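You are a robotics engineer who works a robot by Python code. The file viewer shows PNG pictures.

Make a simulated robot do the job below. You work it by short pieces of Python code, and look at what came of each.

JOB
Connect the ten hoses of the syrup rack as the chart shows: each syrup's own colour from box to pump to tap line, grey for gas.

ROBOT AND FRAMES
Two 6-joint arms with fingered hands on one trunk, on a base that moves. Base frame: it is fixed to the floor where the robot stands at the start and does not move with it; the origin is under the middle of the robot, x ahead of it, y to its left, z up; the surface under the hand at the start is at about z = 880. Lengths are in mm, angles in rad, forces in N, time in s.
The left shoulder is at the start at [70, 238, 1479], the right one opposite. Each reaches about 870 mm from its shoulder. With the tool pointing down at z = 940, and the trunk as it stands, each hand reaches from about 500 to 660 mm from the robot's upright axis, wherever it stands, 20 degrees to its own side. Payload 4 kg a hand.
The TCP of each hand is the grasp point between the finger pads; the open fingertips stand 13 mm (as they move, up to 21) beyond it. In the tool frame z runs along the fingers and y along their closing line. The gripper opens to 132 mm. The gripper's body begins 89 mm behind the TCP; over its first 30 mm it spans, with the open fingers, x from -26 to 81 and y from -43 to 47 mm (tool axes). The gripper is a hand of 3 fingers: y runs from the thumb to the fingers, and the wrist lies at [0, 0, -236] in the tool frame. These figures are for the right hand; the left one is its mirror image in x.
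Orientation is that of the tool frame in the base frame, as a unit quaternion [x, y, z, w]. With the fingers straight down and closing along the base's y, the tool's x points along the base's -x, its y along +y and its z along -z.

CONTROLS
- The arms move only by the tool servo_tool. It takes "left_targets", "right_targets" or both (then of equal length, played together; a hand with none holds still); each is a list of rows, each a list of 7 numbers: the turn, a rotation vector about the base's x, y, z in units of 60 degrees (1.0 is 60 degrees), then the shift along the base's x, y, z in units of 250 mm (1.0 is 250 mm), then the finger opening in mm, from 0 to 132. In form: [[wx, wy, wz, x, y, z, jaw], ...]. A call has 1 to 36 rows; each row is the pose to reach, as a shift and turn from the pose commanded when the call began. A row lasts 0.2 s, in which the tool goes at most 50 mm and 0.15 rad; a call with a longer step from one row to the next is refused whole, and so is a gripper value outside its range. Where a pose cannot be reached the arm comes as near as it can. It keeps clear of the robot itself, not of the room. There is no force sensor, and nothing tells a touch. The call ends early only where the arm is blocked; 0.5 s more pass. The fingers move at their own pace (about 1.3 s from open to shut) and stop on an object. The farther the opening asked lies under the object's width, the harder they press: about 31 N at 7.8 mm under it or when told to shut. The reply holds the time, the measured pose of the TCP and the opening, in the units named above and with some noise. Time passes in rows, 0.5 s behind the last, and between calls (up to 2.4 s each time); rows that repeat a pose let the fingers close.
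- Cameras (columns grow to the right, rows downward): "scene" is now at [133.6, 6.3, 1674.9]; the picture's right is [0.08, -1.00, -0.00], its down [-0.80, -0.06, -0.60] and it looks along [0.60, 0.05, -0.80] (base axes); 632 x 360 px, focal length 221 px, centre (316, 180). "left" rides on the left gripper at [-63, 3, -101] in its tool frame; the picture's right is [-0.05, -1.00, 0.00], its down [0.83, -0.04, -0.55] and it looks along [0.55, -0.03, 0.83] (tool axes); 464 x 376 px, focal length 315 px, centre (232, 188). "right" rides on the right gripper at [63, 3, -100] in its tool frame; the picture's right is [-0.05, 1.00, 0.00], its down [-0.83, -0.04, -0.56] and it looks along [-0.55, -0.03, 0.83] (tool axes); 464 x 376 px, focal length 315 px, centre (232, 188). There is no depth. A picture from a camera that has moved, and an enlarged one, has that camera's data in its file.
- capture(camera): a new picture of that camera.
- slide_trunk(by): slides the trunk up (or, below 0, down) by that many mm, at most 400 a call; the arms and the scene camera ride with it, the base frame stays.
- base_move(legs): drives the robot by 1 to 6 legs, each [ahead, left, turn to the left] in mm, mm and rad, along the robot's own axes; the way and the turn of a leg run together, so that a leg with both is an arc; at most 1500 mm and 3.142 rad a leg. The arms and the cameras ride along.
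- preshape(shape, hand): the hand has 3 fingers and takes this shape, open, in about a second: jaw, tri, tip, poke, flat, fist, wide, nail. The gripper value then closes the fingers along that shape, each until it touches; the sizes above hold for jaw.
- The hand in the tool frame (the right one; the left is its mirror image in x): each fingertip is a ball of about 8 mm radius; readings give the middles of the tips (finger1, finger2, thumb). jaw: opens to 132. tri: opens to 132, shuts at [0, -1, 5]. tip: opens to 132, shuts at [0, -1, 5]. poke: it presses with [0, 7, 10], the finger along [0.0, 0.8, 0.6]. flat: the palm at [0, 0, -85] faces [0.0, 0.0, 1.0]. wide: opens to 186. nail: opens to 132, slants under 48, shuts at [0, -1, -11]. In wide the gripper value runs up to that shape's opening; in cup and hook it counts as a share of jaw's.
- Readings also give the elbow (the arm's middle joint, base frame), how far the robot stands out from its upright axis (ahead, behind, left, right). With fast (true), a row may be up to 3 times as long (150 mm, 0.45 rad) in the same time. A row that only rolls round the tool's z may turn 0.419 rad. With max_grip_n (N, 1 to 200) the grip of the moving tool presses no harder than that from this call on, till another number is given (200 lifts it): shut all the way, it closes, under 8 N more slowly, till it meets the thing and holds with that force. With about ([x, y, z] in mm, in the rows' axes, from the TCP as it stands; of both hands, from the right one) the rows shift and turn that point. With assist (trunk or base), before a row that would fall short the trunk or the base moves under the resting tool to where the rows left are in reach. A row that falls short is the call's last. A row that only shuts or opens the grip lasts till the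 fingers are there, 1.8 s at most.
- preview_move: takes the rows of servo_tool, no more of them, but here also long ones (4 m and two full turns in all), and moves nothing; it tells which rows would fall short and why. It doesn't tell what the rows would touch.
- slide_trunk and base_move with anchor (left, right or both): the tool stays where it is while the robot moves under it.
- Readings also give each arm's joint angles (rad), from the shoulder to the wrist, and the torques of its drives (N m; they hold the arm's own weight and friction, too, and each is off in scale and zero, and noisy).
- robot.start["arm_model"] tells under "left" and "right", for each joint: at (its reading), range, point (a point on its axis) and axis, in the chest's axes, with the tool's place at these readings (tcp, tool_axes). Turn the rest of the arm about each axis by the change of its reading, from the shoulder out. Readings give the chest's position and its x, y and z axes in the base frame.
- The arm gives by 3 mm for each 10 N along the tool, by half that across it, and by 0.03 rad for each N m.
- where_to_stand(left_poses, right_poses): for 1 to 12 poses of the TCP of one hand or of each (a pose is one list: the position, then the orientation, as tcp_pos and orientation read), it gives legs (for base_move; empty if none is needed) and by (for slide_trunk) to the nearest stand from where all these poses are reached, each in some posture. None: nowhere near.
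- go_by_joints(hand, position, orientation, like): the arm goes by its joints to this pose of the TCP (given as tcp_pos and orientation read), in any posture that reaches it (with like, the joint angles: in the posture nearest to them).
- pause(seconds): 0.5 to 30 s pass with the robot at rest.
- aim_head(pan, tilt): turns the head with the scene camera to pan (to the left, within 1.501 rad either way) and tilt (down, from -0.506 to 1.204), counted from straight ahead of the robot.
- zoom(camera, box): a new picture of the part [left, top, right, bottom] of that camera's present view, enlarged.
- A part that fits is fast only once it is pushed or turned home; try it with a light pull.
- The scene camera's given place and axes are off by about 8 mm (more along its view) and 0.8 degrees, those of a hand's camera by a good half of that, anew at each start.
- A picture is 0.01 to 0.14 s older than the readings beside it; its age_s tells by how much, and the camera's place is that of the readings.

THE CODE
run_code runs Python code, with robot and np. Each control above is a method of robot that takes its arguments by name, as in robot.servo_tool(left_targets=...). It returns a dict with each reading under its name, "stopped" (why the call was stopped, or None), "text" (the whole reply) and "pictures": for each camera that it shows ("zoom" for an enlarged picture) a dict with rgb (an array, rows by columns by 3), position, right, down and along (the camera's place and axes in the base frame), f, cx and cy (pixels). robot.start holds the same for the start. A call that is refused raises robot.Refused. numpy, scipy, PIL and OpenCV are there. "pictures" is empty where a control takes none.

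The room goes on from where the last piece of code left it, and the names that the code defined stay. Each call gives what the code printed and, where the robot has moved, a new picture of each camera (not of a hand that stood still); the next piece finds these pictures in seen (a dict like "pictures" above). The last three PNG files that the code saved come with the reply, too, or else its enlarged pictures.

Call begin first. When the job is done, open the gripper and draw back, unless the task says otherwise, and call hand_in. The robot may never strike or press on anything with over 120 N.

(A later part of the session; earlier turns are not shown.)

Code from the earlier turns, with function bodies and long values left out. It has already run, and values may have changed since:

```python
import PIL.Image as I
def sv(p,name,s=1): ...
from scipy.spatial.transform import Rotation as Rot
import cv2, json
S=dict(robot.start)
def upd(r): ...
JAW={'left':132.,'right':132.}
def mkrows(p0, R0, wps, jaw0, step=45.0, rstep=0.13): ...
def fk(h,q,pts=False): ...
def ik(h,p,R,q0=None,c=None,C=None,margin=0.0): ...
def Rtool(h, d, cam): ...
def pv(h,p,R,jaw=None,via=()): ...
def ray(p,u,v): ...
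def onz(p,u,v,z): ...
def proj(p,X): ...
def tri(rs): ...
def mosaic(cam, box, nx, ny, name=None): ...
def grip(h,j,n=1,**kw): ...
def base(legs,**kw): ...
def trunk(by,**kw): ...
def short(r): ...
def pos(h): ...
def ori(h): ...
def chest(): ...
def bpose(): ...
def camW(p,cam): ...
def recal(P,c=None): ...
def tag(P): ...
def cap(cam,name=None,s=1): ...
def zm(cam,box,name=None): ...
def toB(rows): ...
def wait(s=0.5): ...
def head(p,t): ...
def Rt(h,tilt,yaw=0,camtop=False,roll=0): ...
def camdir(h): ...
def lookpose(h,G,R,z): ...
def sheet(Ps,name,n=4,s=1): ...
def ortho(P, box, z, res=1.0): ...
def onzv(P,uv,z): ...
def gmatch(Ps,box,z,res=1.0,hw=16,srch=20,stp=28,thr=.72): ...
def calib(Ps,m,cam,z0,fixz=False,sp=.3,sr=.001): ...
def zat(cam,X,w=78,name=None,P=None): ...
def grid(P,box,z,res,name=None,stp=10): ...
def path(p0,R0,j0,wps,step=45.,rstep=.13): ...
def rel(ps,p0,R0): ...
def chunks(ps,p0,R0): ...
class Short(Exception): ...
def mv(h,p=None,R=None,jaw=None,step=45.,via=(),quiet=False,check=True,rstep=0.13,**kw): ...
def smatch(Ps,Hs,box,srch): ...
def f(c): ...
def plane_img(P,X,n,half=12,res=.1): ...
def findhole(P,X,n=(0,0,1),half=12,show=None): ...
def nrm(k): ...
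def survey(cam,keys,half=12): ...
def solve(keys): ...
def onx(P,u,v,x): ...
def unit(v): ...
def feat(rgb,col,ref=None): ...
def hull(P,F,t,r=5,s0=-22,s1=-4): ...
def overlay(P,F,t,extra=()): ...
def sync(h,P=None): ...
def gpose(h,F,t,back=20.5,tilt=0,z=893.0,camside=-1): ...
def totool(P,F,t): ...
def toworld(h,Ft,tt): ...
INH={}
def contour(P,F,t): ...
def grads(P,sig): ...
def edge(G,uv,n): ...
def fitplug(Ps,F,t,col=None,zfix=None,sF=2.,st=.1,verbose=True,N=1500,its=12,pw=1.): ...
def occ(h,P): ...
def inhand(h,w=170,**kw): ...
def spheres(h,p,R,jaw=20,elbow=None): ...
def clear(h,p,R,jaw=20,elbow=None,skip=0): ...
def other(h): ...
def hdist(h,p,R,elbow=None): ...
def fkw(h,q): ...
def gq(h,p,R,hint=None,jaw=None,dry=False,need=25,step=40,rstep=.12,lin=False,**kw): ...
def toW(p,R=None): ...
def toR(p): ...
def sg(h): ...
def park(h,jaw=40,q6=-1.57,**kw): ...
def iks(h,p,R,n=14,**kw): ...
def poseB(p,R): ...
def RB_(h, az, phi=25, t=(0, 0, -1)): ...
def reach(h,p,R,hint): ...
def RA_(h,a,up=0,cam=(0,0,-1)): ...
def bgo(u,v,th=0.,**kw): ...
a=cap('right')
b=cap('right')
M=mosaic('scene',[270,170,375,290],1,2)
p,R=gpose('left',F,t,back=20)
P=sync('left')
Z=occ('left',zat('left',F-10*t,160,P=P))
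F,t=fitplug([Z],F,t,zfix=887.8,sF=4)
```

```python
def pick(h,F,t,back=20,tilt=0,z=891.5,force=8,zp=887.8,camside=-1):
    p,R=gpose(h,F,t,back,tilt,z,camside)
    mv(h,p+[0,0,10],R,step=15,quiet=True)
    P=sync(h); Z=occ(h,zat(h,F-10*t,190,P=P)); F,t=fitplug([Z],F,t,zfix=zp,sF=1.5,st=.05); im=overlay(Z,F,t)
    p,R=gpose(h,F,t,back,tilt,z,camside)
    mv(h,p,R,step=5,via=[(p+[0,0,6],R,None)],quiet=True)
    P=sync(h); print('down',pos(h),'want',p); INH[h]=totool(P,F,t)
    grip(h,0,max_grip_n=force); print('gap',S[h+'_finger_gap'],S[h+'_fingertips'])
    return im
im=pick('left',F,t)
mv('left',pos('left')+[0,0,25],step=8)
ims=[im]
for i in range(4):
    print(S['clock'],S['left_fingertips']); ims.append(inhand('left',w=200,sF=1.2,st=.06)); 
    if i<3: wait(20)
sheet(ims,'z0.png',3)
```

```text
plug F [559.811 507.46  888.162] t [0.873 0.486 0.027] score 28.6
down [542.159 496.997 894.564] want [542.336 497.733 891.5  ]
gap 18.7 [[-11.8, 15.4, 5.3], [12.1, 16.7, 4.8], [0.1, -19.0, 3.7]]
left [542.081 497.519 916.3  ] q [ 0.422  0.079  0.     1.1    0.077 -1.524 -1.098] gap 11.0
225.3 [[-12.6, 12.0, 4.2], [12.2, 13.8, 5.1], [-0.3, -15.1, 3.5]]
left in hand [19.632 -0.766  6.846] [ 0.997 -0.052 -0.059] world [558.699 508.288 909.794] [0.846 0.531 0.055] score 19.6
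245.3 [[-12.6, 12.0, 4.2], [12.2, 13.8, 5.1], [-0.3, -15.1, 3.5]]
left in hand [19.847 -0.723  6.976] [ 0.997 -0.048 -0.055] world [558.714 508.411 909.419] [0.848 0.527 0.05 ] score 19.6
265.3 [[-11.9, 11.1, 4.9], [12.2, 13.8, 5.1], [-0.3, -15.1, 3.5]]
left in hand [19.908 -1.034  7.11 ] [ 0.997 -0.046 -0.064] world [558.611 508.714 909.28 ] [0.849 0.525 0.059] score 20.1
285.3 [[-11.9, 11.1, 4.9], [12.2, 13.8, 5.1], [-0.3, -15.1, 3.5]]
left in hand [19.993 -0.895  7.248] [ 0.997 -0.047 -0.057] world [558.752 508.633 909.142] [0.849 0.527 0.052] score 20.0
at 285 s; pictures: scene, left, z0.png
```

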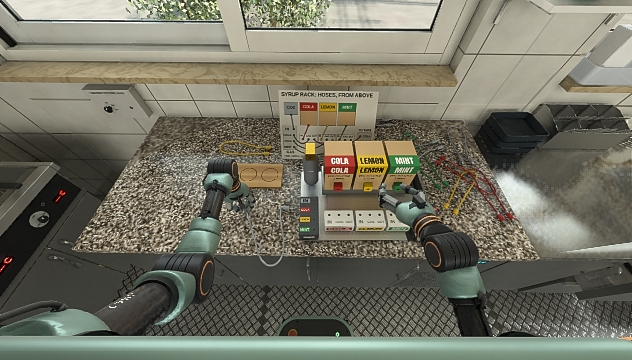

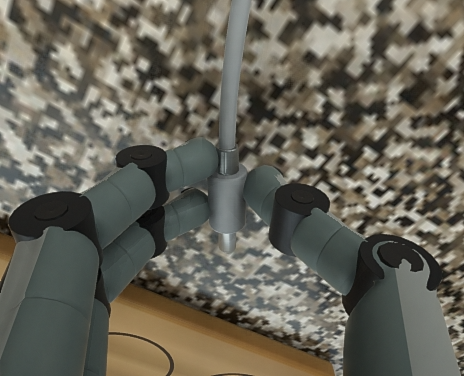

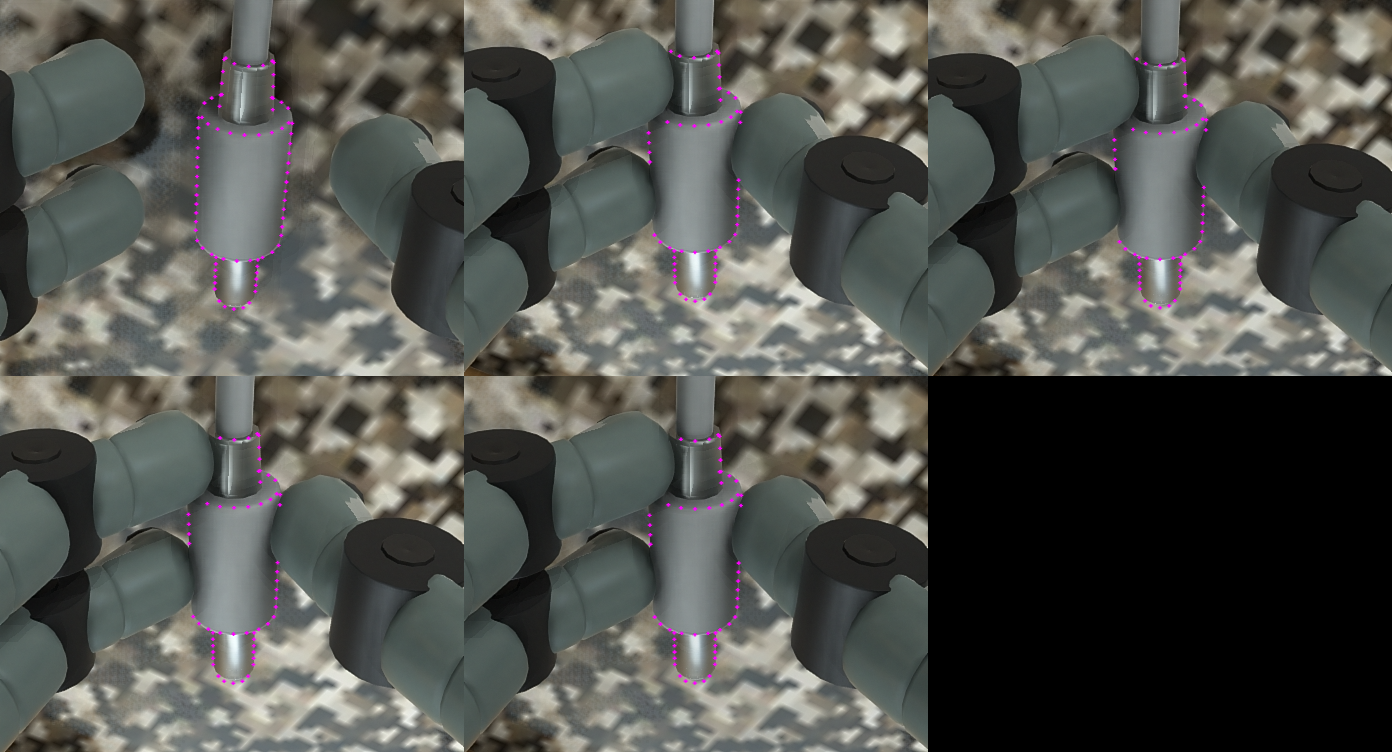

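```python
mv('left',[540,490,1000],step=25,quiet=True)
R=RA_('left',90,0,(0,0,-1))
gq('left',[580,470,1440],R,hint=[.7,.6,0,1.4,2.1,-1.5,-2.4],step=30,lin=True)
ims=[inhand('left',w=200,sF=1.2,st=.06)]
r=bgo(0,520,0,anchor='left'); print(r['text'].split('\n')[:3],[l for l in r['text'].split('\n') if ':' not in l[:30]])
ims.append(inhand('left',w=200,sF=1.2,st=.06)); print(S['clock'])
sheet(ims,'z0.png',2)
```

```text
left [ 581.344  469.084 1438.5  ] q [ 0.855  0.539  0.     1.147  2.066 -1.782 -2.656] gap 0.0
left in hand [20.441 -3.767  8.577] [ 0.997 -0.082  0.012] world [ 584.067  461.599 1458.547] [ 0.083 -0.013  0.997] score 4.0
base [  0.778 516.081   0.004] 
['clock: 299.7', 'left_tcp_pos: [496.8, 553.0, 1437.7]', 'left_orientation: [0.54, -0.457, 0.538, 0.458]'] []
left in hand [18.257 -6.099 10.93 ] [ 0.987 -0.146  0.067] world [ 585.738  453.39  1456.71 ] [ 0.149 -0.068  0.986] score 4.1
299.7
at 300 s; pictures: scene, right, left, z0.png
```

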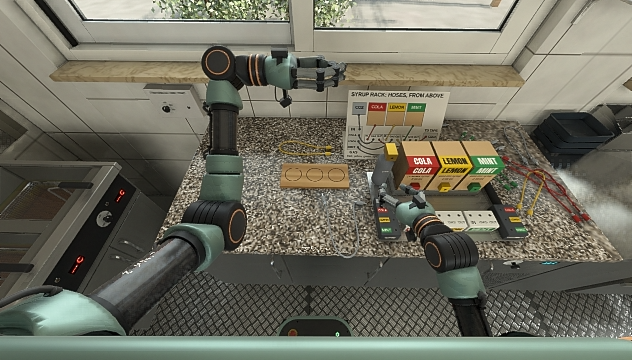

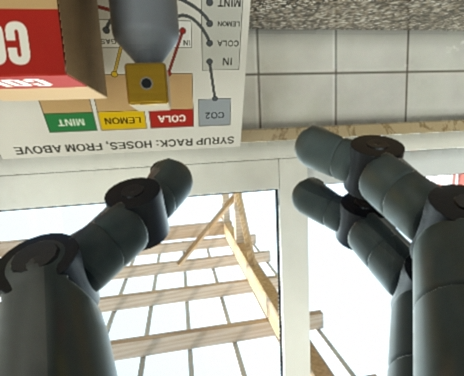

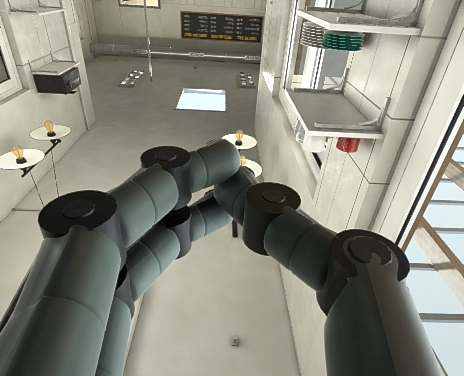

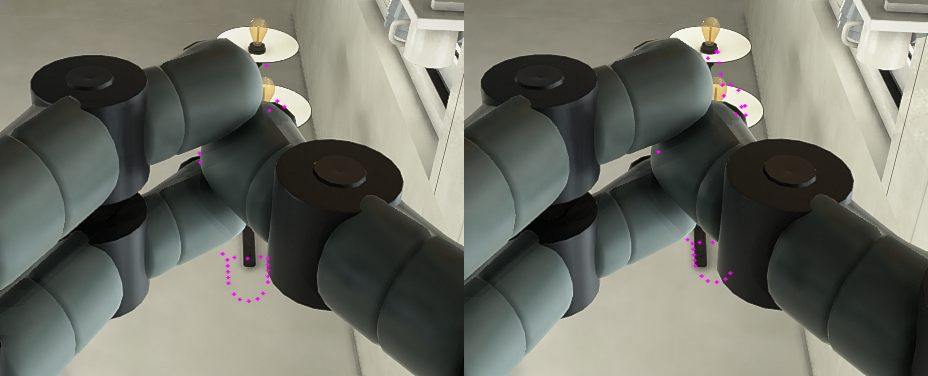

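```python
M=mosaic('scene',[290,170,395,290],1,2)
grid(M,[330,680,300,600],886,.6,'z0.png',50);
# show the left hand's back to the head camera
head(0,.45); sc=cap('scene'); d=unit(sc['position']-pos('left'))
R=Rtool('left',[0,-1,0],-d)
gq('left',[470,520,1480],R,hint=[.6,-.1,0,1.8,1.5,-1.5,-3+6.28-.3] if False else None,dry=True)
```

```text
Traceback (most recent call last):
  File "code50", line 7, in <module>
    gq('left',[470,520,1480],R,hint=[.6,-.1,0,1.8,1.5,-1.5,-3+6.28-.3] if False else None,dry=True)
    ~~^^^^^^^^^^^^^^^^^^^^^^^^^^^^^^^^^^^^^^^^^^^^^^^^^^^^^^^^^^^^^^^^^^^^^^^^^^^^^^^^^^^^^^^^^^^^^
  File "code31", line 35, in gq
    if e>1: raise Short('no ik %s %.1f'%(q1,e))
            ^^^^^^^^^^^^^^^^^^^^^^^^^^^^^^^^^^^
Short: no ik [ 0.61   0.013  0.     2.016  1.542 -1.58  -3.002] 16.8
at 301 s; pictures: scene, left, z0.png
```

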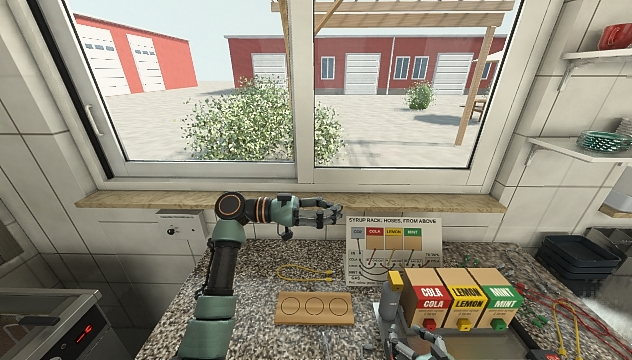

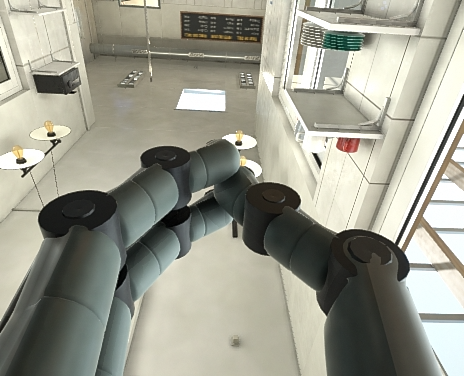

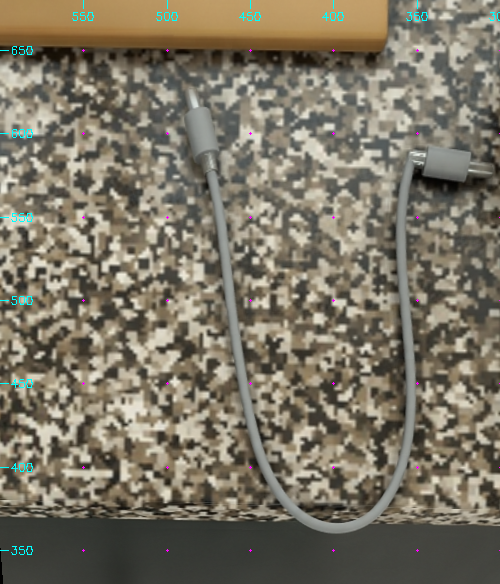

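```python
R=Rtool('left',[0,-1,0],d)
gq('left',[470,520,1480],R,hint=[.6,-.1,0,1.8,1.5,-1.5,-.3],jaw=16)
ims=[]
def toolview(h,P,half=(-70,70,-75,25),res=.25,x=0):
    ys=np.arange(half[0],half[1],res); zs=np.arange(half[2],half[3],res); Y,Zz=np.meshgrid(ys,zs)
    W=pos(h)+ori(h).apply(np.stack([np.full_like(Y,x),Y,Zz],-1).reshape(-1,3))
    uv=proj(P,W).reshape(Y.shape+(2,)).astype(np.float32); im=cv2.remap(P['rgb'],uv[...,0]-.5,uv[...,1]-.5,cv2.INTER_CUBIC)
    for y in range(half[0],half[1],10):
        for z in range(int(np.ceil(half[2]/10))*10,half[3],10): cv2.circle(im,(int((y-half[0])/res),int((z-half[2])/res)),2 if (y==0 or z==0) else 1,(255,0,255),-1)
    return im
for sh in ('jaw','nail'):
    upd(robot.preshape(shape=sh,hand='left'))
    for j in (30,16):
        grip('left',j,max_grip_n=20); wait(); sync('left'); print(sh,j,S['left_fingertips'])
        ims.append(toolview('left',zat('scene',pos('left')+ori('left').apply([0,0,-25]),140)))
sheet(ims,'z0.png',2)
```

```text
left [ 470.334  520.82  1482.2  ] q [ 0.6    0.014  0.     1.983  1.583 -1.567  0.031] gap 15.2
jaw 30 [[-12.1, 22.9, 4.0], [12.2, 23.7, 4.3], [-0.3, -23.3, 4.0]]
jaw 16 [[-12.1, 15.9, 4.3], [12.0, 15.5, 5.6], [0.0, -16.5, 4.9]]
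nail 30 [[-11.7, 22.9, -10.5], [11.8, 23.1, -10.7], [0.1, -24.0, -12.1]]
nail 16 [[-12.4, 15.8, -11.2], [11.8, 16.8, -10.6], [0.5, -16.8, -12.4]]
at 317 s; pictures: scene, left, z0.png
```

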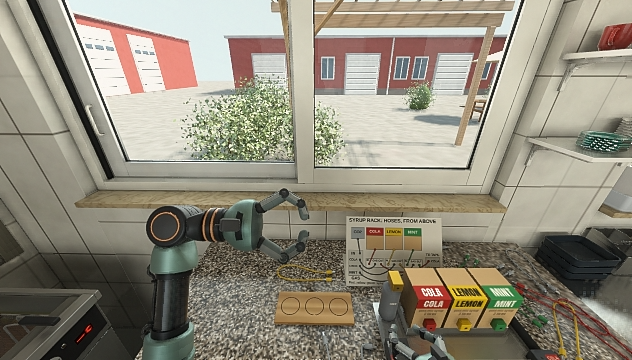

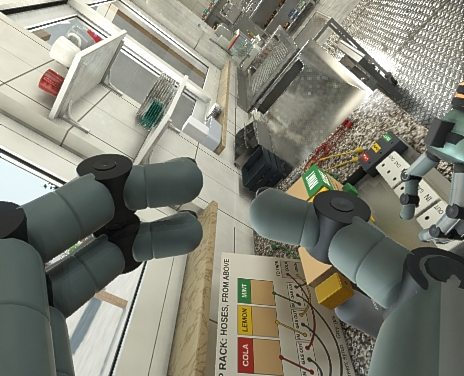

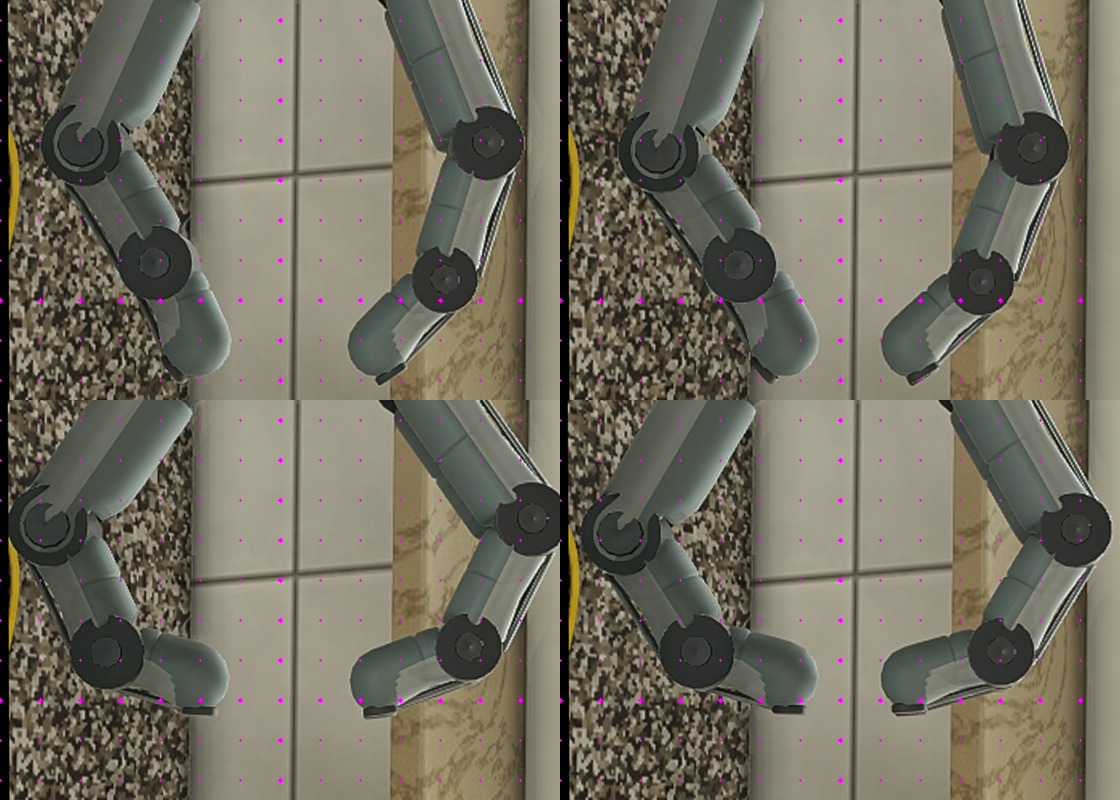

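```python
upd(robot.preshape(shape='jaw',hand='left')); JAW['left']=132; grip('left',30); head(0,.95)
park('left',jaw=30); bgo(0,220,0)
def hover(h,F,t,hint,back=20,up=45,jaw=30,sF=4,zp=887.8,tilt=0,**kw):
    p,R=gpose(h,F,t,back=back,tilt=tilt)
    gq(h,p+[0,0,up],R,hint=hint,jaw=jaw,**kw)
    P=sync(h); Z=occ(h,zat(h,F-10*t,170,P=P))
    F,t=fitplug([Z],F,t,zfix=zp,sF=sF,st=.12)
    return F,t,overlay(Z,F,t)
F,t,im=hover('left',np.array([610,479,887.8]),unit([.98,.17,0]),[.5,.1,0,1.0,.1,-1.5,-1.4],sF=5)
I.fromarray(im).save('z0.png')
```

```text
left [ 565.663  779.171 1223.5  ] q [-0.208  0.162  0.     2.203 -0.002 -0.595 -1.555] gap 30.4
base [ -0.871 218.207  -0.001] 
left [591.157 478.094 937.1  ] q [ 0.62   0.035  0.     0.853  0.026 -1.471 -1.421] gap 30.4
plug F [610.379 482.659 887.98 ] t [0.97  0.241 0.017] score 36.1
at 335 s; pictures: scene, right, left, z0.png
```

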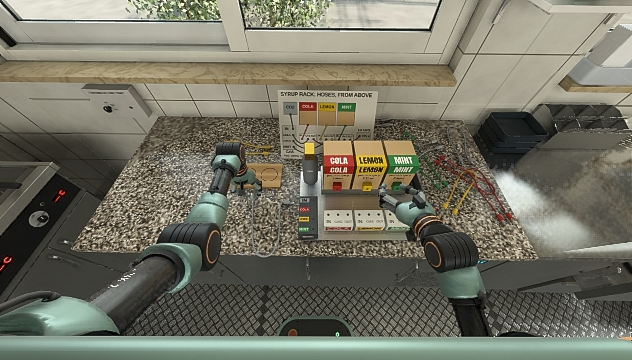

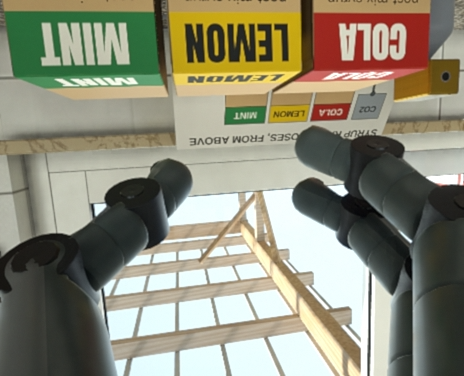

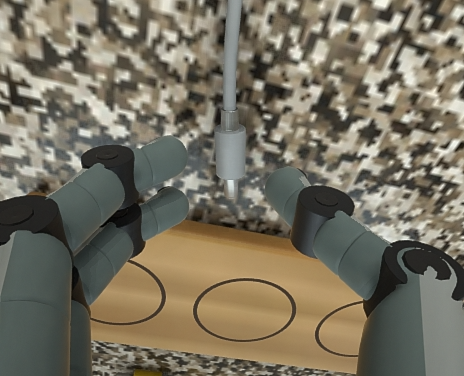

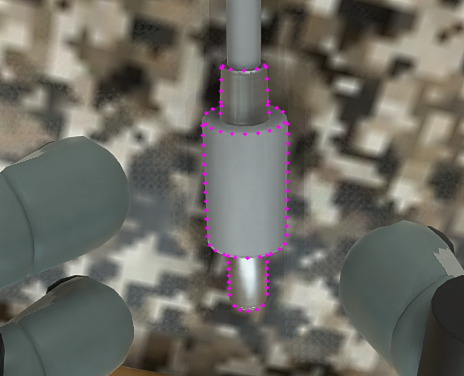

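```python
def pick(h,F,t,back=20,tilt=0,z=892.5,force=8,zp=887.8,camside=-1):
    p,R=gpose(h,F,t,back,tilt,z,camside)
    mv(h,p+[0,0,10],R,step=15,quiet=True)
    P=sync(h); Z=occ(h,zat(h,F-10*t,190,P=P)); F,t=fitplug([Z],F,t,zfix=zp,sF=1.5,st=.05); im=overlay(Z,F,t)
    p,R=gpose(h,F,t,back,tilt,z,camside)
    mv(h,p,R,step=5,via=[(p+[0,0,6],R,None)],quiet=True)
    P=sync(h); print('down',pos(h),'want',p); INH[h]=totool(P,F,t)
    grip(h,0,n=5,max_grip_n=force); print('gap',S[h+'_finger_gap'],S[h+'_fingertips'])
    return im
def meas(h,lab,**kw):
    print(lab,S['clock'],S[h+'_finger_gap'],S[h+'_fingertips']); return inhand(h,w=200,sF=1.5,st=.08,**kw)
pick('left',F,t,force=12)
ims=[meas('left','closed')]
mv('left',pos('left')+[0,0,30],step=8,quiet=True); ims.append(meas('left','lift'))
p0,R0=pos('left'),ori('left')
mv('left',p0,R0,via=[(p0+[-30,0,0],R0,None),(p0,R0,None),(p0+[0,30,0],R0,None),(p0,R0,None),(p0+[0,0,30],R0,None)]*2,step=25,quiet=True); ims.append(meas('left','shift'))
Rz=lambda a:Rot.from_euler('z',a,degrees=True)
mv('left',p0,R0,via=[(p0,Rz(25)*R0,None),(p0,Rz(-25)*R0,None)],quiet=True); ims.append(meas('left','yaw'))
Ry=lambda a:Rot.from_euler('y',a,degrees=True); Rx=lambda a:Rot.from_euler('x',a,degrees=True)
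mv('left',p0+[0,0,20],Ry(-30)*R0,quiet=True); ims.append(meas('left','pitch'))
mv('left',p0+[0,0,20],Rx(-30)*R0,quiet=True); ims.append(meas('left','twist'))
sheet(ims,'z0.png',3)
```

```text
plug F [610.148 484.192 887.642] t [0.971 0.241 0.003] score 31.4
down [590.868 477.027 894.005] want [590.737 479.375 892.5  ]
gap 11.1 [[-11.6, 12.3, 5.4], [11.7, 15.2, 4.7], [0.1, -11.4, 3.6]]
closed 338.5 11.1 [[-11.6, 12.3, 5.4], [11.7, 15.2, 4.7], [0.1, -11.4, 3.6]]
left in hand [19.996  1.224  5.871] [ 0.999 -0.034 -0.014] world [610.566 480.936 888.395] [0.962 0.273 0.016] score 21.8
lift 339.7 9.2 [[-11.6, 12.3, 5.4], [11.7, 15.2, 4.7], [0.1, -11.4, 3.6]]
left in hand [20.228  1.533  6.079] [ 0.999 -0.036 -0.038] world [608.706 481.188 918.178] [0.961 0.274 0.041] score 22.6
shift 344.6 9.1 [[-11.6, 12.3, 5.4], [11.7, 15.2, 4.7], [0.1, -11.4, 3.6]]
left in hand [20.431  1.496  6.361] [ 0.998 -0.039 -0.043] world [608.559 480.029 915.267] [0.96  0.275 0.043] score 22.5
yaw 348.0 9.1 [[-11.6, 12.3, 5.4], [11.7, 15.2, 4.7], [0.1, -11.4, 3.6]]
left in hand [20.559  1.498  6.392] [ 0.998 -0.038 -0.057] world [610.828 481.807 918.852] [0.959 0.276 0.059] score 22.8
pitch 349.5 9.1 [[-11.6, 12.3, 5.4], [11.7, 15.2, 4.7], [0.1, -11.4, 3.6]]
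left in hand [20.315  1.501  7.051] [ 0.999 -0.041 -0.035] world [609.683 481.489 949.18 ] [0.809 0.282 0.516] score 26.1
twist 351.4 9.0 [[-11.6, 12.3, 5.4], [11.7, 15.2, 4.7], [0.1, -11.4, 3.6]]
left in hand [20.404  1.515  6.791] [ 0.998 -0.034 -0.052] world [608.033 478.866 935.891] [ 0.96   0.265 -0.089] score 23.7
at 351 s; pictures: scene, left, z0.png
```

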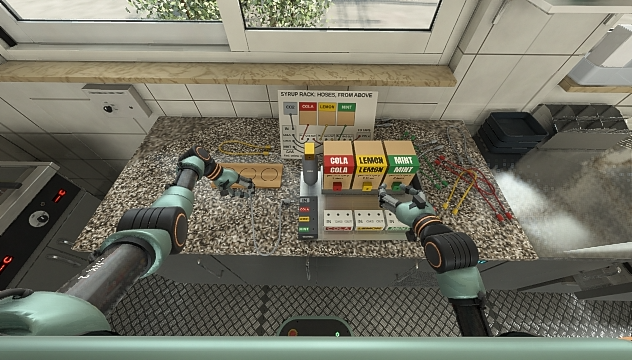

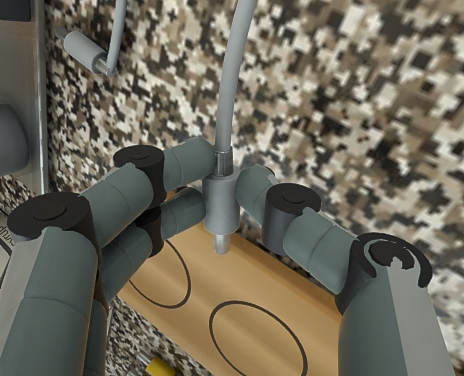

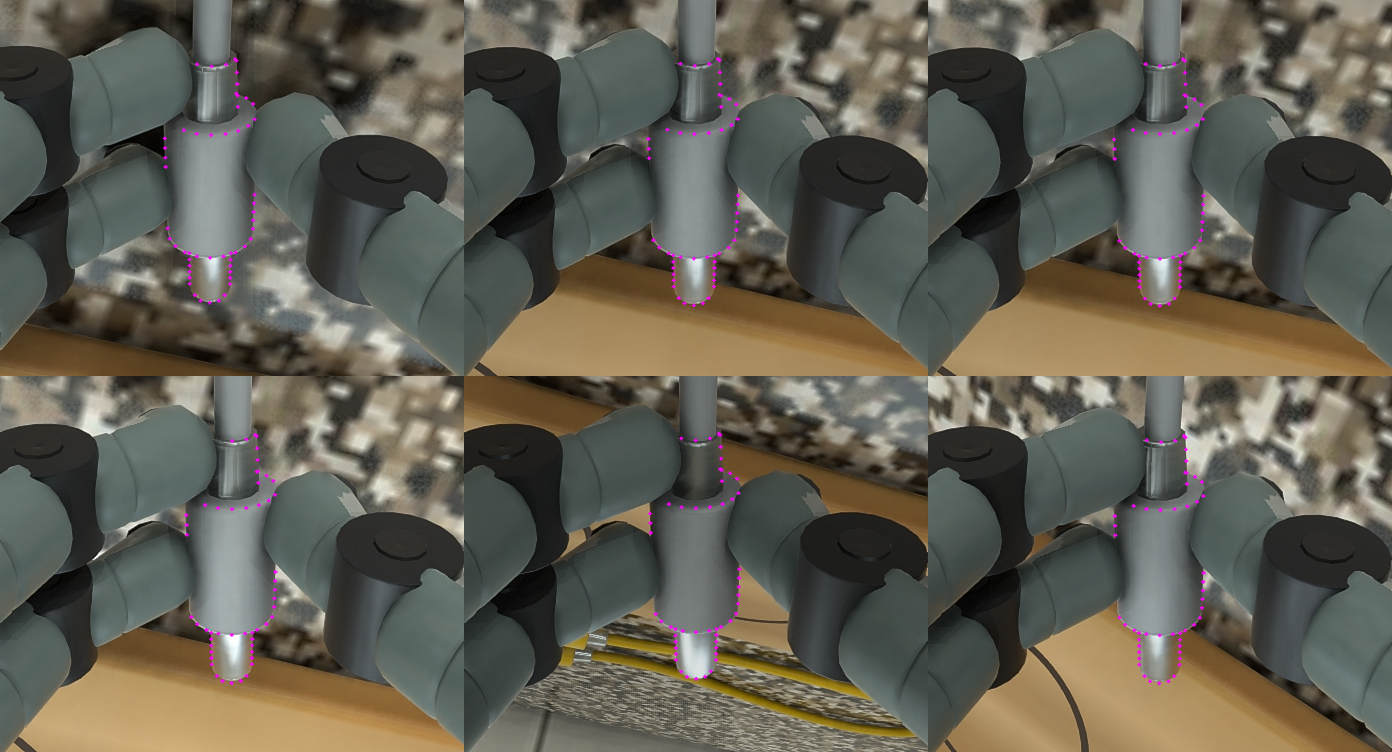

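```python
def place(h,p,R,jaw=30):
    mv(h,p+[0,0,15],R,quiet=True); mv(h,p,R,step=6,quiet=True); F,t=toworld(h,*INH[h]); grip(h,jaw,n=2)
    mv(h,p+[0,0,14],R,step=8,quiet=True)
    P=sync(h); Z=occ(h,zat(h,F-10*t,190,P=P)); return fitplug([Z],F,unit([t[0],t[1],0]),zfix=887.8,sF=3,st=.12)
def shake(h,n=2):
    ims=[meas(h,'closed')]
    mv(h,pos(h)+[0,0,30],step=8,quiet=True); p0,R0=pos(h),ori(h)
    for k in range(n):
        mv(h,p0,R0,via=[(p0+[-30,0,0],R0,None),(p0,R0,None),(p0+[0,30,0],R0,None),(p0,R0,None),(p0+[0,0,30],R0,None),(p0,Rz(25)*R0,None),(p0,Rz(-25)*R0,None),(p0+[0,0,20],Ry(-30)*R0,None),(p0+[0,0,20],Rx(-30)*R0,None)],step=25,quiet=True)
        ims.append(meas(h,'shake'))
        if S[h+'_finger_gap']<5: break
    return ims
p,R=gpose('left',np.array([570,475,887.8]),unit([.98,.17,0]),z=894.5)
F,t=place('left',p,R)
pick('left',F,t,back=13,force=12)
ims=shake('left',3)
sheet(ims,'z0.png',2)
```

```text
plug F [572.677 475.26  887.918] t [0.966 0.259 0.014] score 28.3
plug F [572.556 475.529 888.251] t [0.967 0.255 0.021] score 33.8
down [559.284 472.118 893.75 ] want [559.985 472.215 892.5  ]
gap 16.3 [[-11.9, 14.0, 3.5], [12.1, 13.3, 4.2], [-0.7, -13.3, 2.3]]
closed 358.8 16.3 [[-11.9, 14.0, 3.5], [12.1, 13.3, 4.2], [-0.7, -13.3, 2.3]]
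left in hand [13.82   0.599  4.51 ] [ 0.991  0.016 -0.129] world [571.619 475.631 889.151] [0.962 0.239 0.13 ] score 17.7
shake 368.5 14.4 [[-12.2, 13.9, 5.2], [12.6, 13.8, 4.6], [-0.1, -13.4, 3.7]]
left in hand [13.277  0.972  4.895] [ 0.991  0.05  -0.127] world [571.35  474.007 917.535] [0.971 0.199 0.132] score 17.8
shake 376.9 14.3 [[-12.8, 13.0, 4.0], [10.6, 12.8, 4.8], [-0.1, -13.4, 3.7]]
left in hand [12.444  0.944  3.207] [ 0.982  0.006 -0.189] world [569.242 475.825 918.684] [0.952 0.249 0.181] score 17.2
shake 385.3 0.1 [[-12.5, 3.3, 4.4], [11.7, 1.7, 3.7], [0.0, -3.7, 2.3]]
left in hand [12.59  -3.018  3.436] [ 0.985 -0.067 -0.157] world [566.292 480.548 919.876] [0.936 0.317 0.156] score 6.5
at 385 s; pictures: scene, left, z0.png
```

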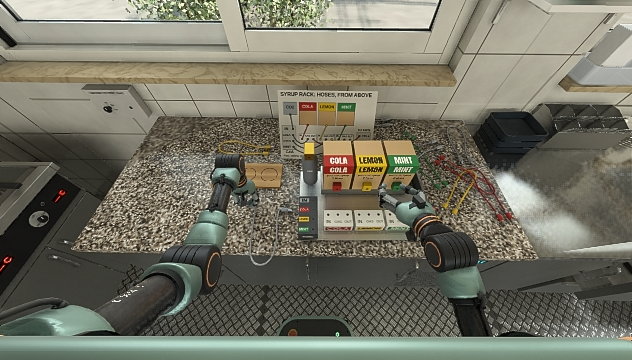

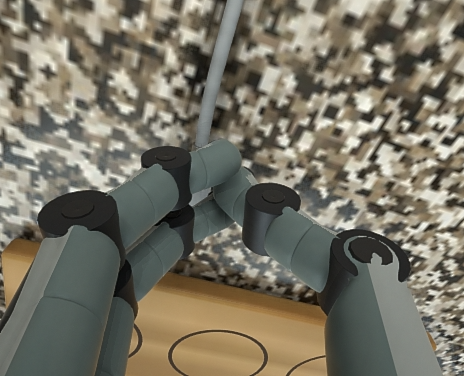

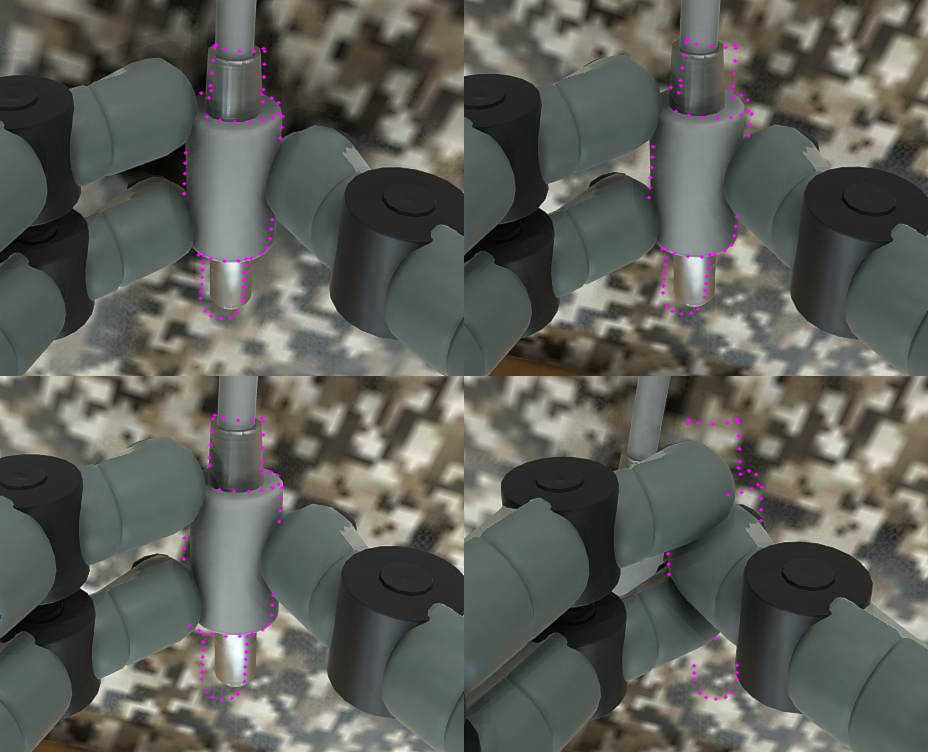

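```python
mv('left',[545,470,945],Rt('left',0,15,False),jaw=30)
P=sync('left','z') if False else sync('left'); Z=zat('left',[560,475,888],260,P=P)
grid(Z,[510,620,420,540],887.8,.2,'z0.png',10);
```

```text
left [545.85  469.621 946.9  ] q [ 0.429  0.028  0.     1.183  0.03  -1.613 -1.321] gap 27.2
at 386 s; pictures: scene, left, z0.png
```

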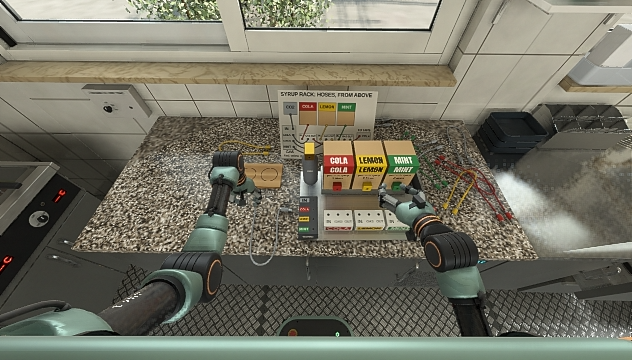

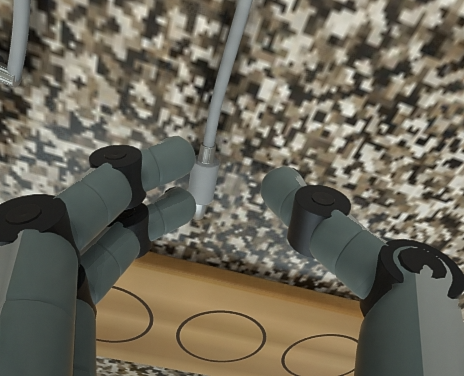

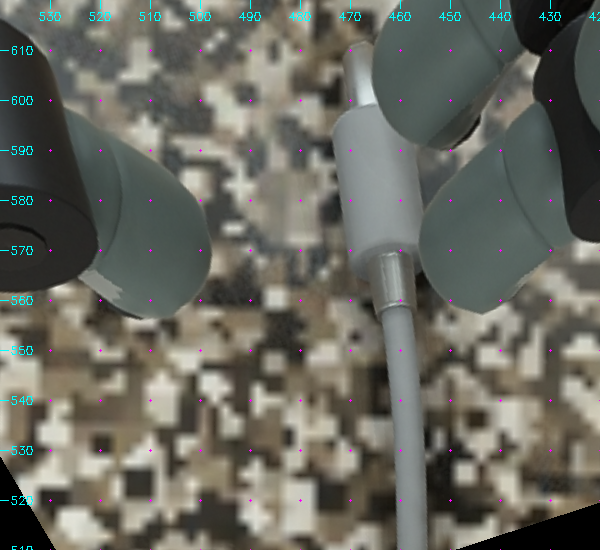

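```python
def shape(h,s,j):
    upd(robot.preshape(shape=s,hand=h)); JAW[h]=132; grip(h,j,max_grip_n=10); 
def occ(h,P):
    tips=np.array(S[h+'_fingertips']); o=[]; nl=S[h+'_shape']=='nail'
    for i,c in enumerate(tips):
        d=(np.array([0,.97,-.25]) if i<2 else np.array([0,-.97,-.25])) if nl else (np.array([0,.75,-.66]) if i<2 else np.array([0,-.45,-.9]))
        for s in (0,6,12,18): o.append((pos(h)+ori(h).apply(c+s*d),8.5))
    P['occ']=P.get('occ',[])+o; return P
F,t=fitplug([occ('left',Z)],[594,466,887.8],[.99,.14,0],zfix=887.8)
shape('left','nail',28)
pick('left',F,t,back=20,z=877,force=5)
ims=shake('left',3)
sheet(ims,'z0.png',2)
```

```text
plug F [592.885 465.688 887.844] t [0.99  0.138 0.007] score 23.8
plug F [592.473 464.794 888.464] t [0.991 0.133 0.026] score 26.0
down [574.375 462.827 877.206] want [572.649 462.142 877.   ]
gap 12.3 [[-12.8, 12.1, -12.6], [12.1, 13.3, -11.2], [0.8, -16.4, -13.2]]
closed 393.3 12.3 [[-12.8, 12.1, -12.6], [12.1, 13.3, -11.2], [0.8, -16.4, -13.2]]
left in hand [ 18.878  -0.564 -12.584] [ 0.991 -0.032 -0.133] world [591.536 464.704 888.595] [0.978 0.16  0.133] score 18.5
shake 403.1 10.0 [[-12.6, 11.4, -10.9], [12.3, 11.8, -11.1], [-0.6, -15.9, -12.6]]
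left in hand [ 18.138  -2.523 -12.155] [ 0.992 -0.092 -0.088] world [590.623 467.778 917.337] [0.971 0.219 0.092] score 25.0
shake 411.4 9.9 [[-12.6, 11.4, -10.9], [12.3, 11.8, -11.1], [-0.6, -15.9, -12.6]]
left in hand [ 18.419  -2.619 -11.988] [ 0.989 -0.099 -0.114] world [588.754 466.354 918.902] [0.968 0.228 0.108] score 24.9
shake 419.8 9.9 [[-12.6, 11.4, -10.9], [12.3, 11.8, -11.1], [0.2, -15.1, -11.7]]
left in hand [ 18.552  -2.798 -11.922] [ 0.983 -0.108 -0.146] world [588.401 471.407 918.985] [0.961 0.233 0.146] score 25.7
at 420 s; pictures: scene, left, z0.png
```

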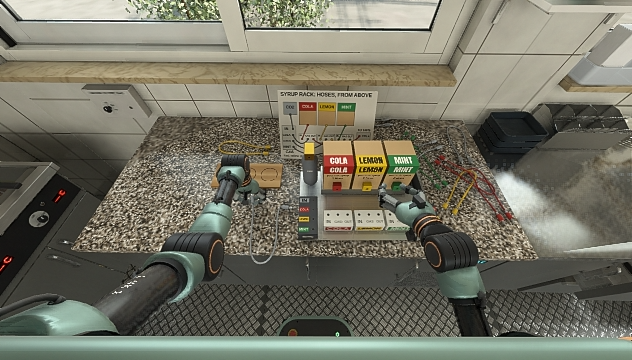

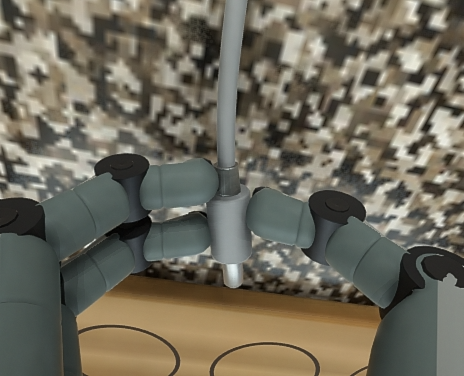

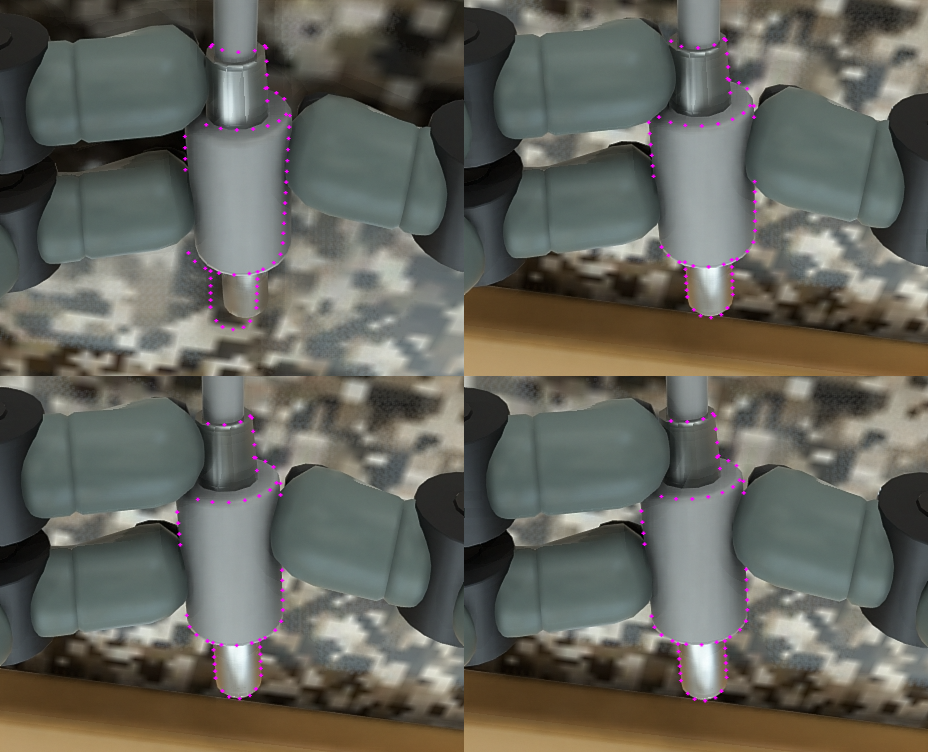

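```python
def place(h,p,R,jaw=30,up=14):
    mv(h,p+[0,0,15],R,quiet=True); mv(h,p,R,step=6,quiet=True); F,t=toworld(h,*INH[h]); grip(h,jaw,n=2,max_grip_n=10)
    mv(h,p+[0,0,up],R,step=8,quiet=True)
    P=sync(h); Z=occ(h,zat(h,F-10*t,190,P=P)); return fitplug([Z],F,unit([t[0],t[1],0]),zfix=887.8,sF=3,st=.12)
p,R=gpose('left',np.array([560,670,887.8]),unit([.7,.7,0]),z=879)
mv('left',p+[0,0,30],R,step=25)
F,t=place('left',p,R,jaw=28,up=30)
bgo(0,450,0,anchor='left')
print(pos('left'),pos('right'),S['left_joint angles'])
```

```text
left [545.247 656.559 906.5  ] q [ 0.562  0.354  0.     0.754  0.305 -1.349 -1.045] gap 9.9
plug F [558.457 671.206 888.053] t [0.62  0.784 0.021] score 35.8
base [  0.853 456.257   0.004] 
[545.526 656.411 908.2  ] [ 476.658  225.166 1149.8  ] [0.44, -0.068, 0.0, 1.045, -0.061, -1.482, -0.75]
at 432 s; pictures: scene, right, left, 613_zoom.png
```

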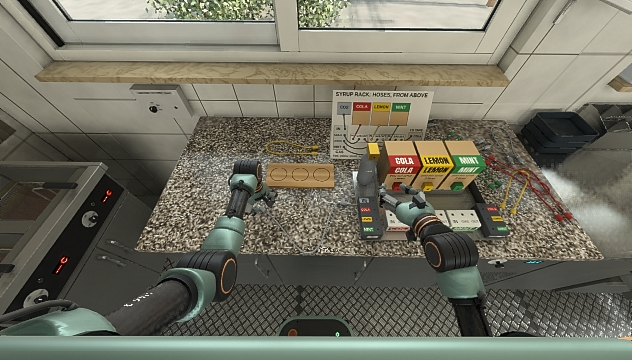

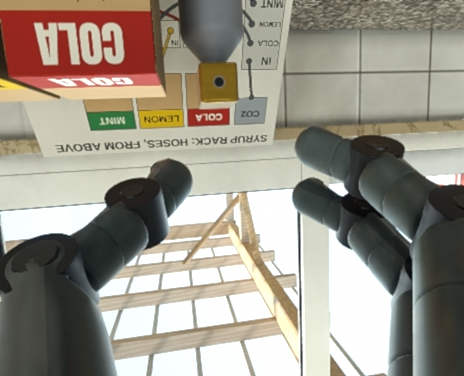

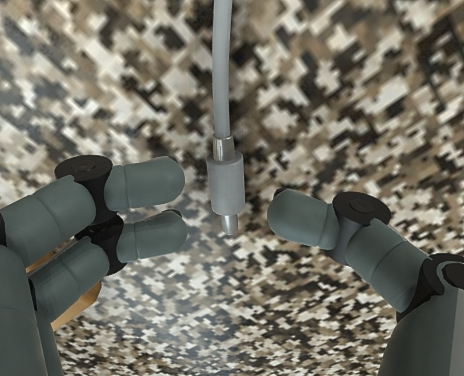

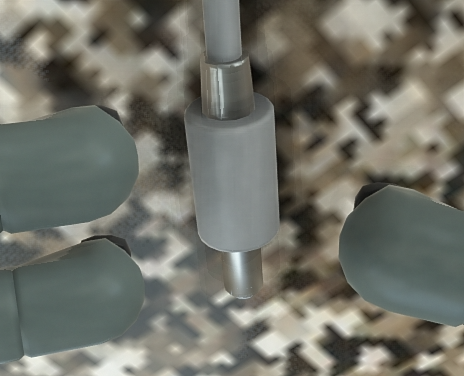

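```python
RBr=RB_('right',-115,28)
c=np.array([np.cos(np.radians(-115)),np.sin(np.radians(-115)),0])
gq('right',[500,290,1060],Rtool('right',[.6,.35,-.7],[-.6,-.5,-.5]),hint=[0,0,0,1.9,.3,-1.2,-2.2],jaw=44,lin=True,max_grip_n=10)
gq('right',np.array([585,385,965])+c*60+[0,0,25],RBr,lin=True)
P=sync('left'); F,t=fitplug([occ('left',zat('left',F-10*t,190,P=P))],F,t,zfix=887.8)
pick('left',F,t,back=20,z=877,force=5)
mv('left',pos('left')+[0,0,24],step=8,quiet=True)
gq('left',[580,372,1463],RA_('left',90,0,(0,0,-1)),hint=[.8,-.2,0,1.4,1.4,-1.5,-2.4],step=35,need=10)
print(S['clock']); wait(1)
Z=zm('right',[82,30,382,273],'z0.png'); print(S['left_fingertips'])
```

```text
right [ 500.765  290.798 1059.6  ] q [-0.164  0.045  0.     2.053  0.424 -1.196 -2.236] gap 44.8
right [560.469 329.72  989.1  ] q [ 0.309 -0.033  0.     1.41   0.41  -1.504 -2.684] gap 44.8
plug F [558.712 671.498 888.32 ] t [0.62  0.784 0.037] score 33.9
plug F [558.562 669.998 887.637] t [0.619 0.785 0.023] score 32.8
down [545.239 655.614 875.808] want [546.188 654.285 877.   ]
gap 10.6 [[-11.7, 11.0, -11.1], [11.2, 13.3, -10.7], [-0.3, -14.6, -11.9]]
left [ 580.717  373.387 1462.5  ] q [ 0.812 -0.208  0.     1.447  1.368 -1.548 -2.449] gap 7.5
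448.2
[[-12.4, 8.6, -12.0], [11.8, 12.4, -10.1], [-0.9, -14.4, -11.6]]
at 450 s; pictures: scene, right, left, z0.png
```

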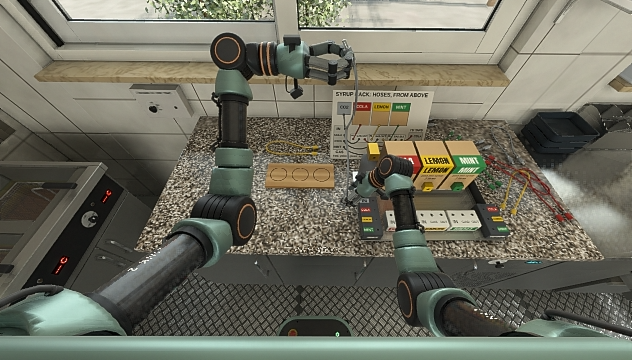

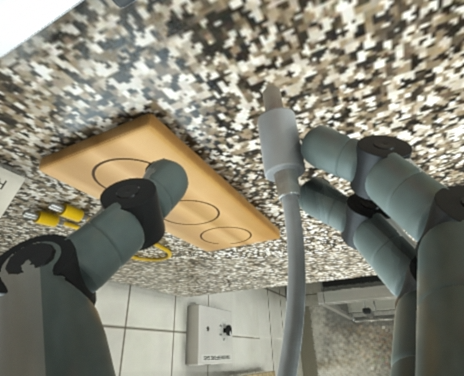

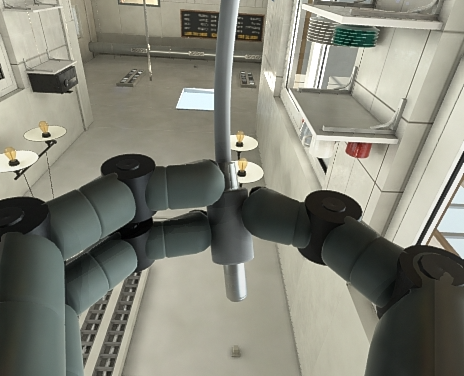

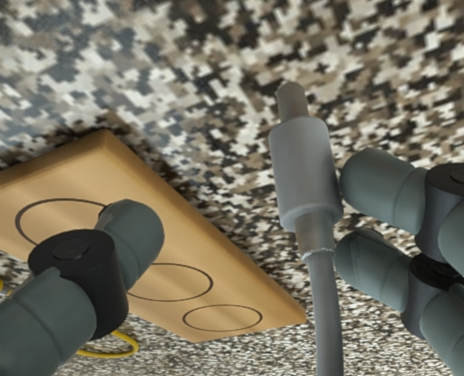

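```python
def guess(P,front,rear,wpx):
    # image points of the body's front and rear centres, body width in px
    d=16*P['f']/wpx; o,a=ray(P,*front); o,b=ray(P,*rear); m=unit(a+b); return o+m*d/(m@P['along'])
def catchpose(h,F,t,R,phi=None,back=17.5):
    tt=R.inv().apply(t); s=-sg(h)
    ph=np.arctan2(s*tt[0],tt[2]) if phi is None else np.radians(phi)
    want=np.array([s*np.sin(ph),0,np.cos(ph)])
    w=np.cross(R.apply(want),t); R=Rot.from_rotvec(unit(w)*np.arcsin(min(1,np.linalg.norm(w))))*R
    return F-back*t-R.apply([0,2.5,4.5]),R
P=sync('right'); C=guess(P,(277,115),(284,172),38); print(C)
Z=occ('right',zat('right',C,200,P=P))
F,t=fitplug([Z],C+[0,0,-13],[0,0,-1],sF=4,st=.15); ims=[overlay(Z,F,t)]; print(totool(P,F,t))
p,R=catchpose('right',F,t,RBr,phi=24); print(p,pos('right'),(R*ori('right').inv()).as_rotvec())
if fitplug.score>22:
    mv('right',p,R,jaw=34,step=15)
    P=sync('right'); Z=occ('right',zat('right',F-10*t,220,P=P)); F,t=fitplug([Z],F,t,sF=3,st=.1); ims.append(overlay(Z,F,t)); print(totool(P,F,t))
    p,R=catchpose('right',F,t,ori('right')); print(p-pos('right'))
    if fitplug.score>18:
        mv('right',p,R,step=15); grip('right',0,n=3,max_grip_n=10)
        INH['right']=(np.array([0,2.5,4.5])+17.5*R.inv().apply(t),R.inv().apply(t))
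        ims.append(meas('right','caught'))
print(S['left_finger_gap'])
sheet(ims,'z0.png',3)
```

```text
[546.515 341.678 969.261]
plug F [546.231 337.953 958.64 ] t [ 0.006 -0.152 -0.988] score 32.8
(array([14.148, 14.992, 28.718]), array([ 0.585, -0.07 ,  0.808]))
[547.593 338.562 980.421] [559.375 330.663 990.636] [-0.218  0.024 -0.005]
right [547.941 337.889 980.8  ] q [ 0.291 -0.178  0.     1.443  0.049 -1.545 -2.679] gap 35.2
plug F [544.807 337.015 960.914] t [ 0.021 -0.068 -0.997] score 29.1
(array([ 8.252,  4.101, 18.872]), array([0.329, 0.022, 0.944]))
[-2.359 -2.2    1.23 ]
right [545.574 335.241 981.   ] q [ 0.295 -0.171  0.     1.443  0.065 -1.566 -2.672] gap 35.8
caught 455.3 9.1 [[11.9, 10.2, 4.9], [-11.9, 10.4, 5.5], [0.6, -12.2, 2.9]]
right in hand [ 3.268  2.247 21.291] [ 0.236 -0.038  0.971] world [547.051 339.432 958.937] [ 0.1    0.003 -0.995] score 18.9
7.7
at 455 s; pictures: scene, right, z0.png
```

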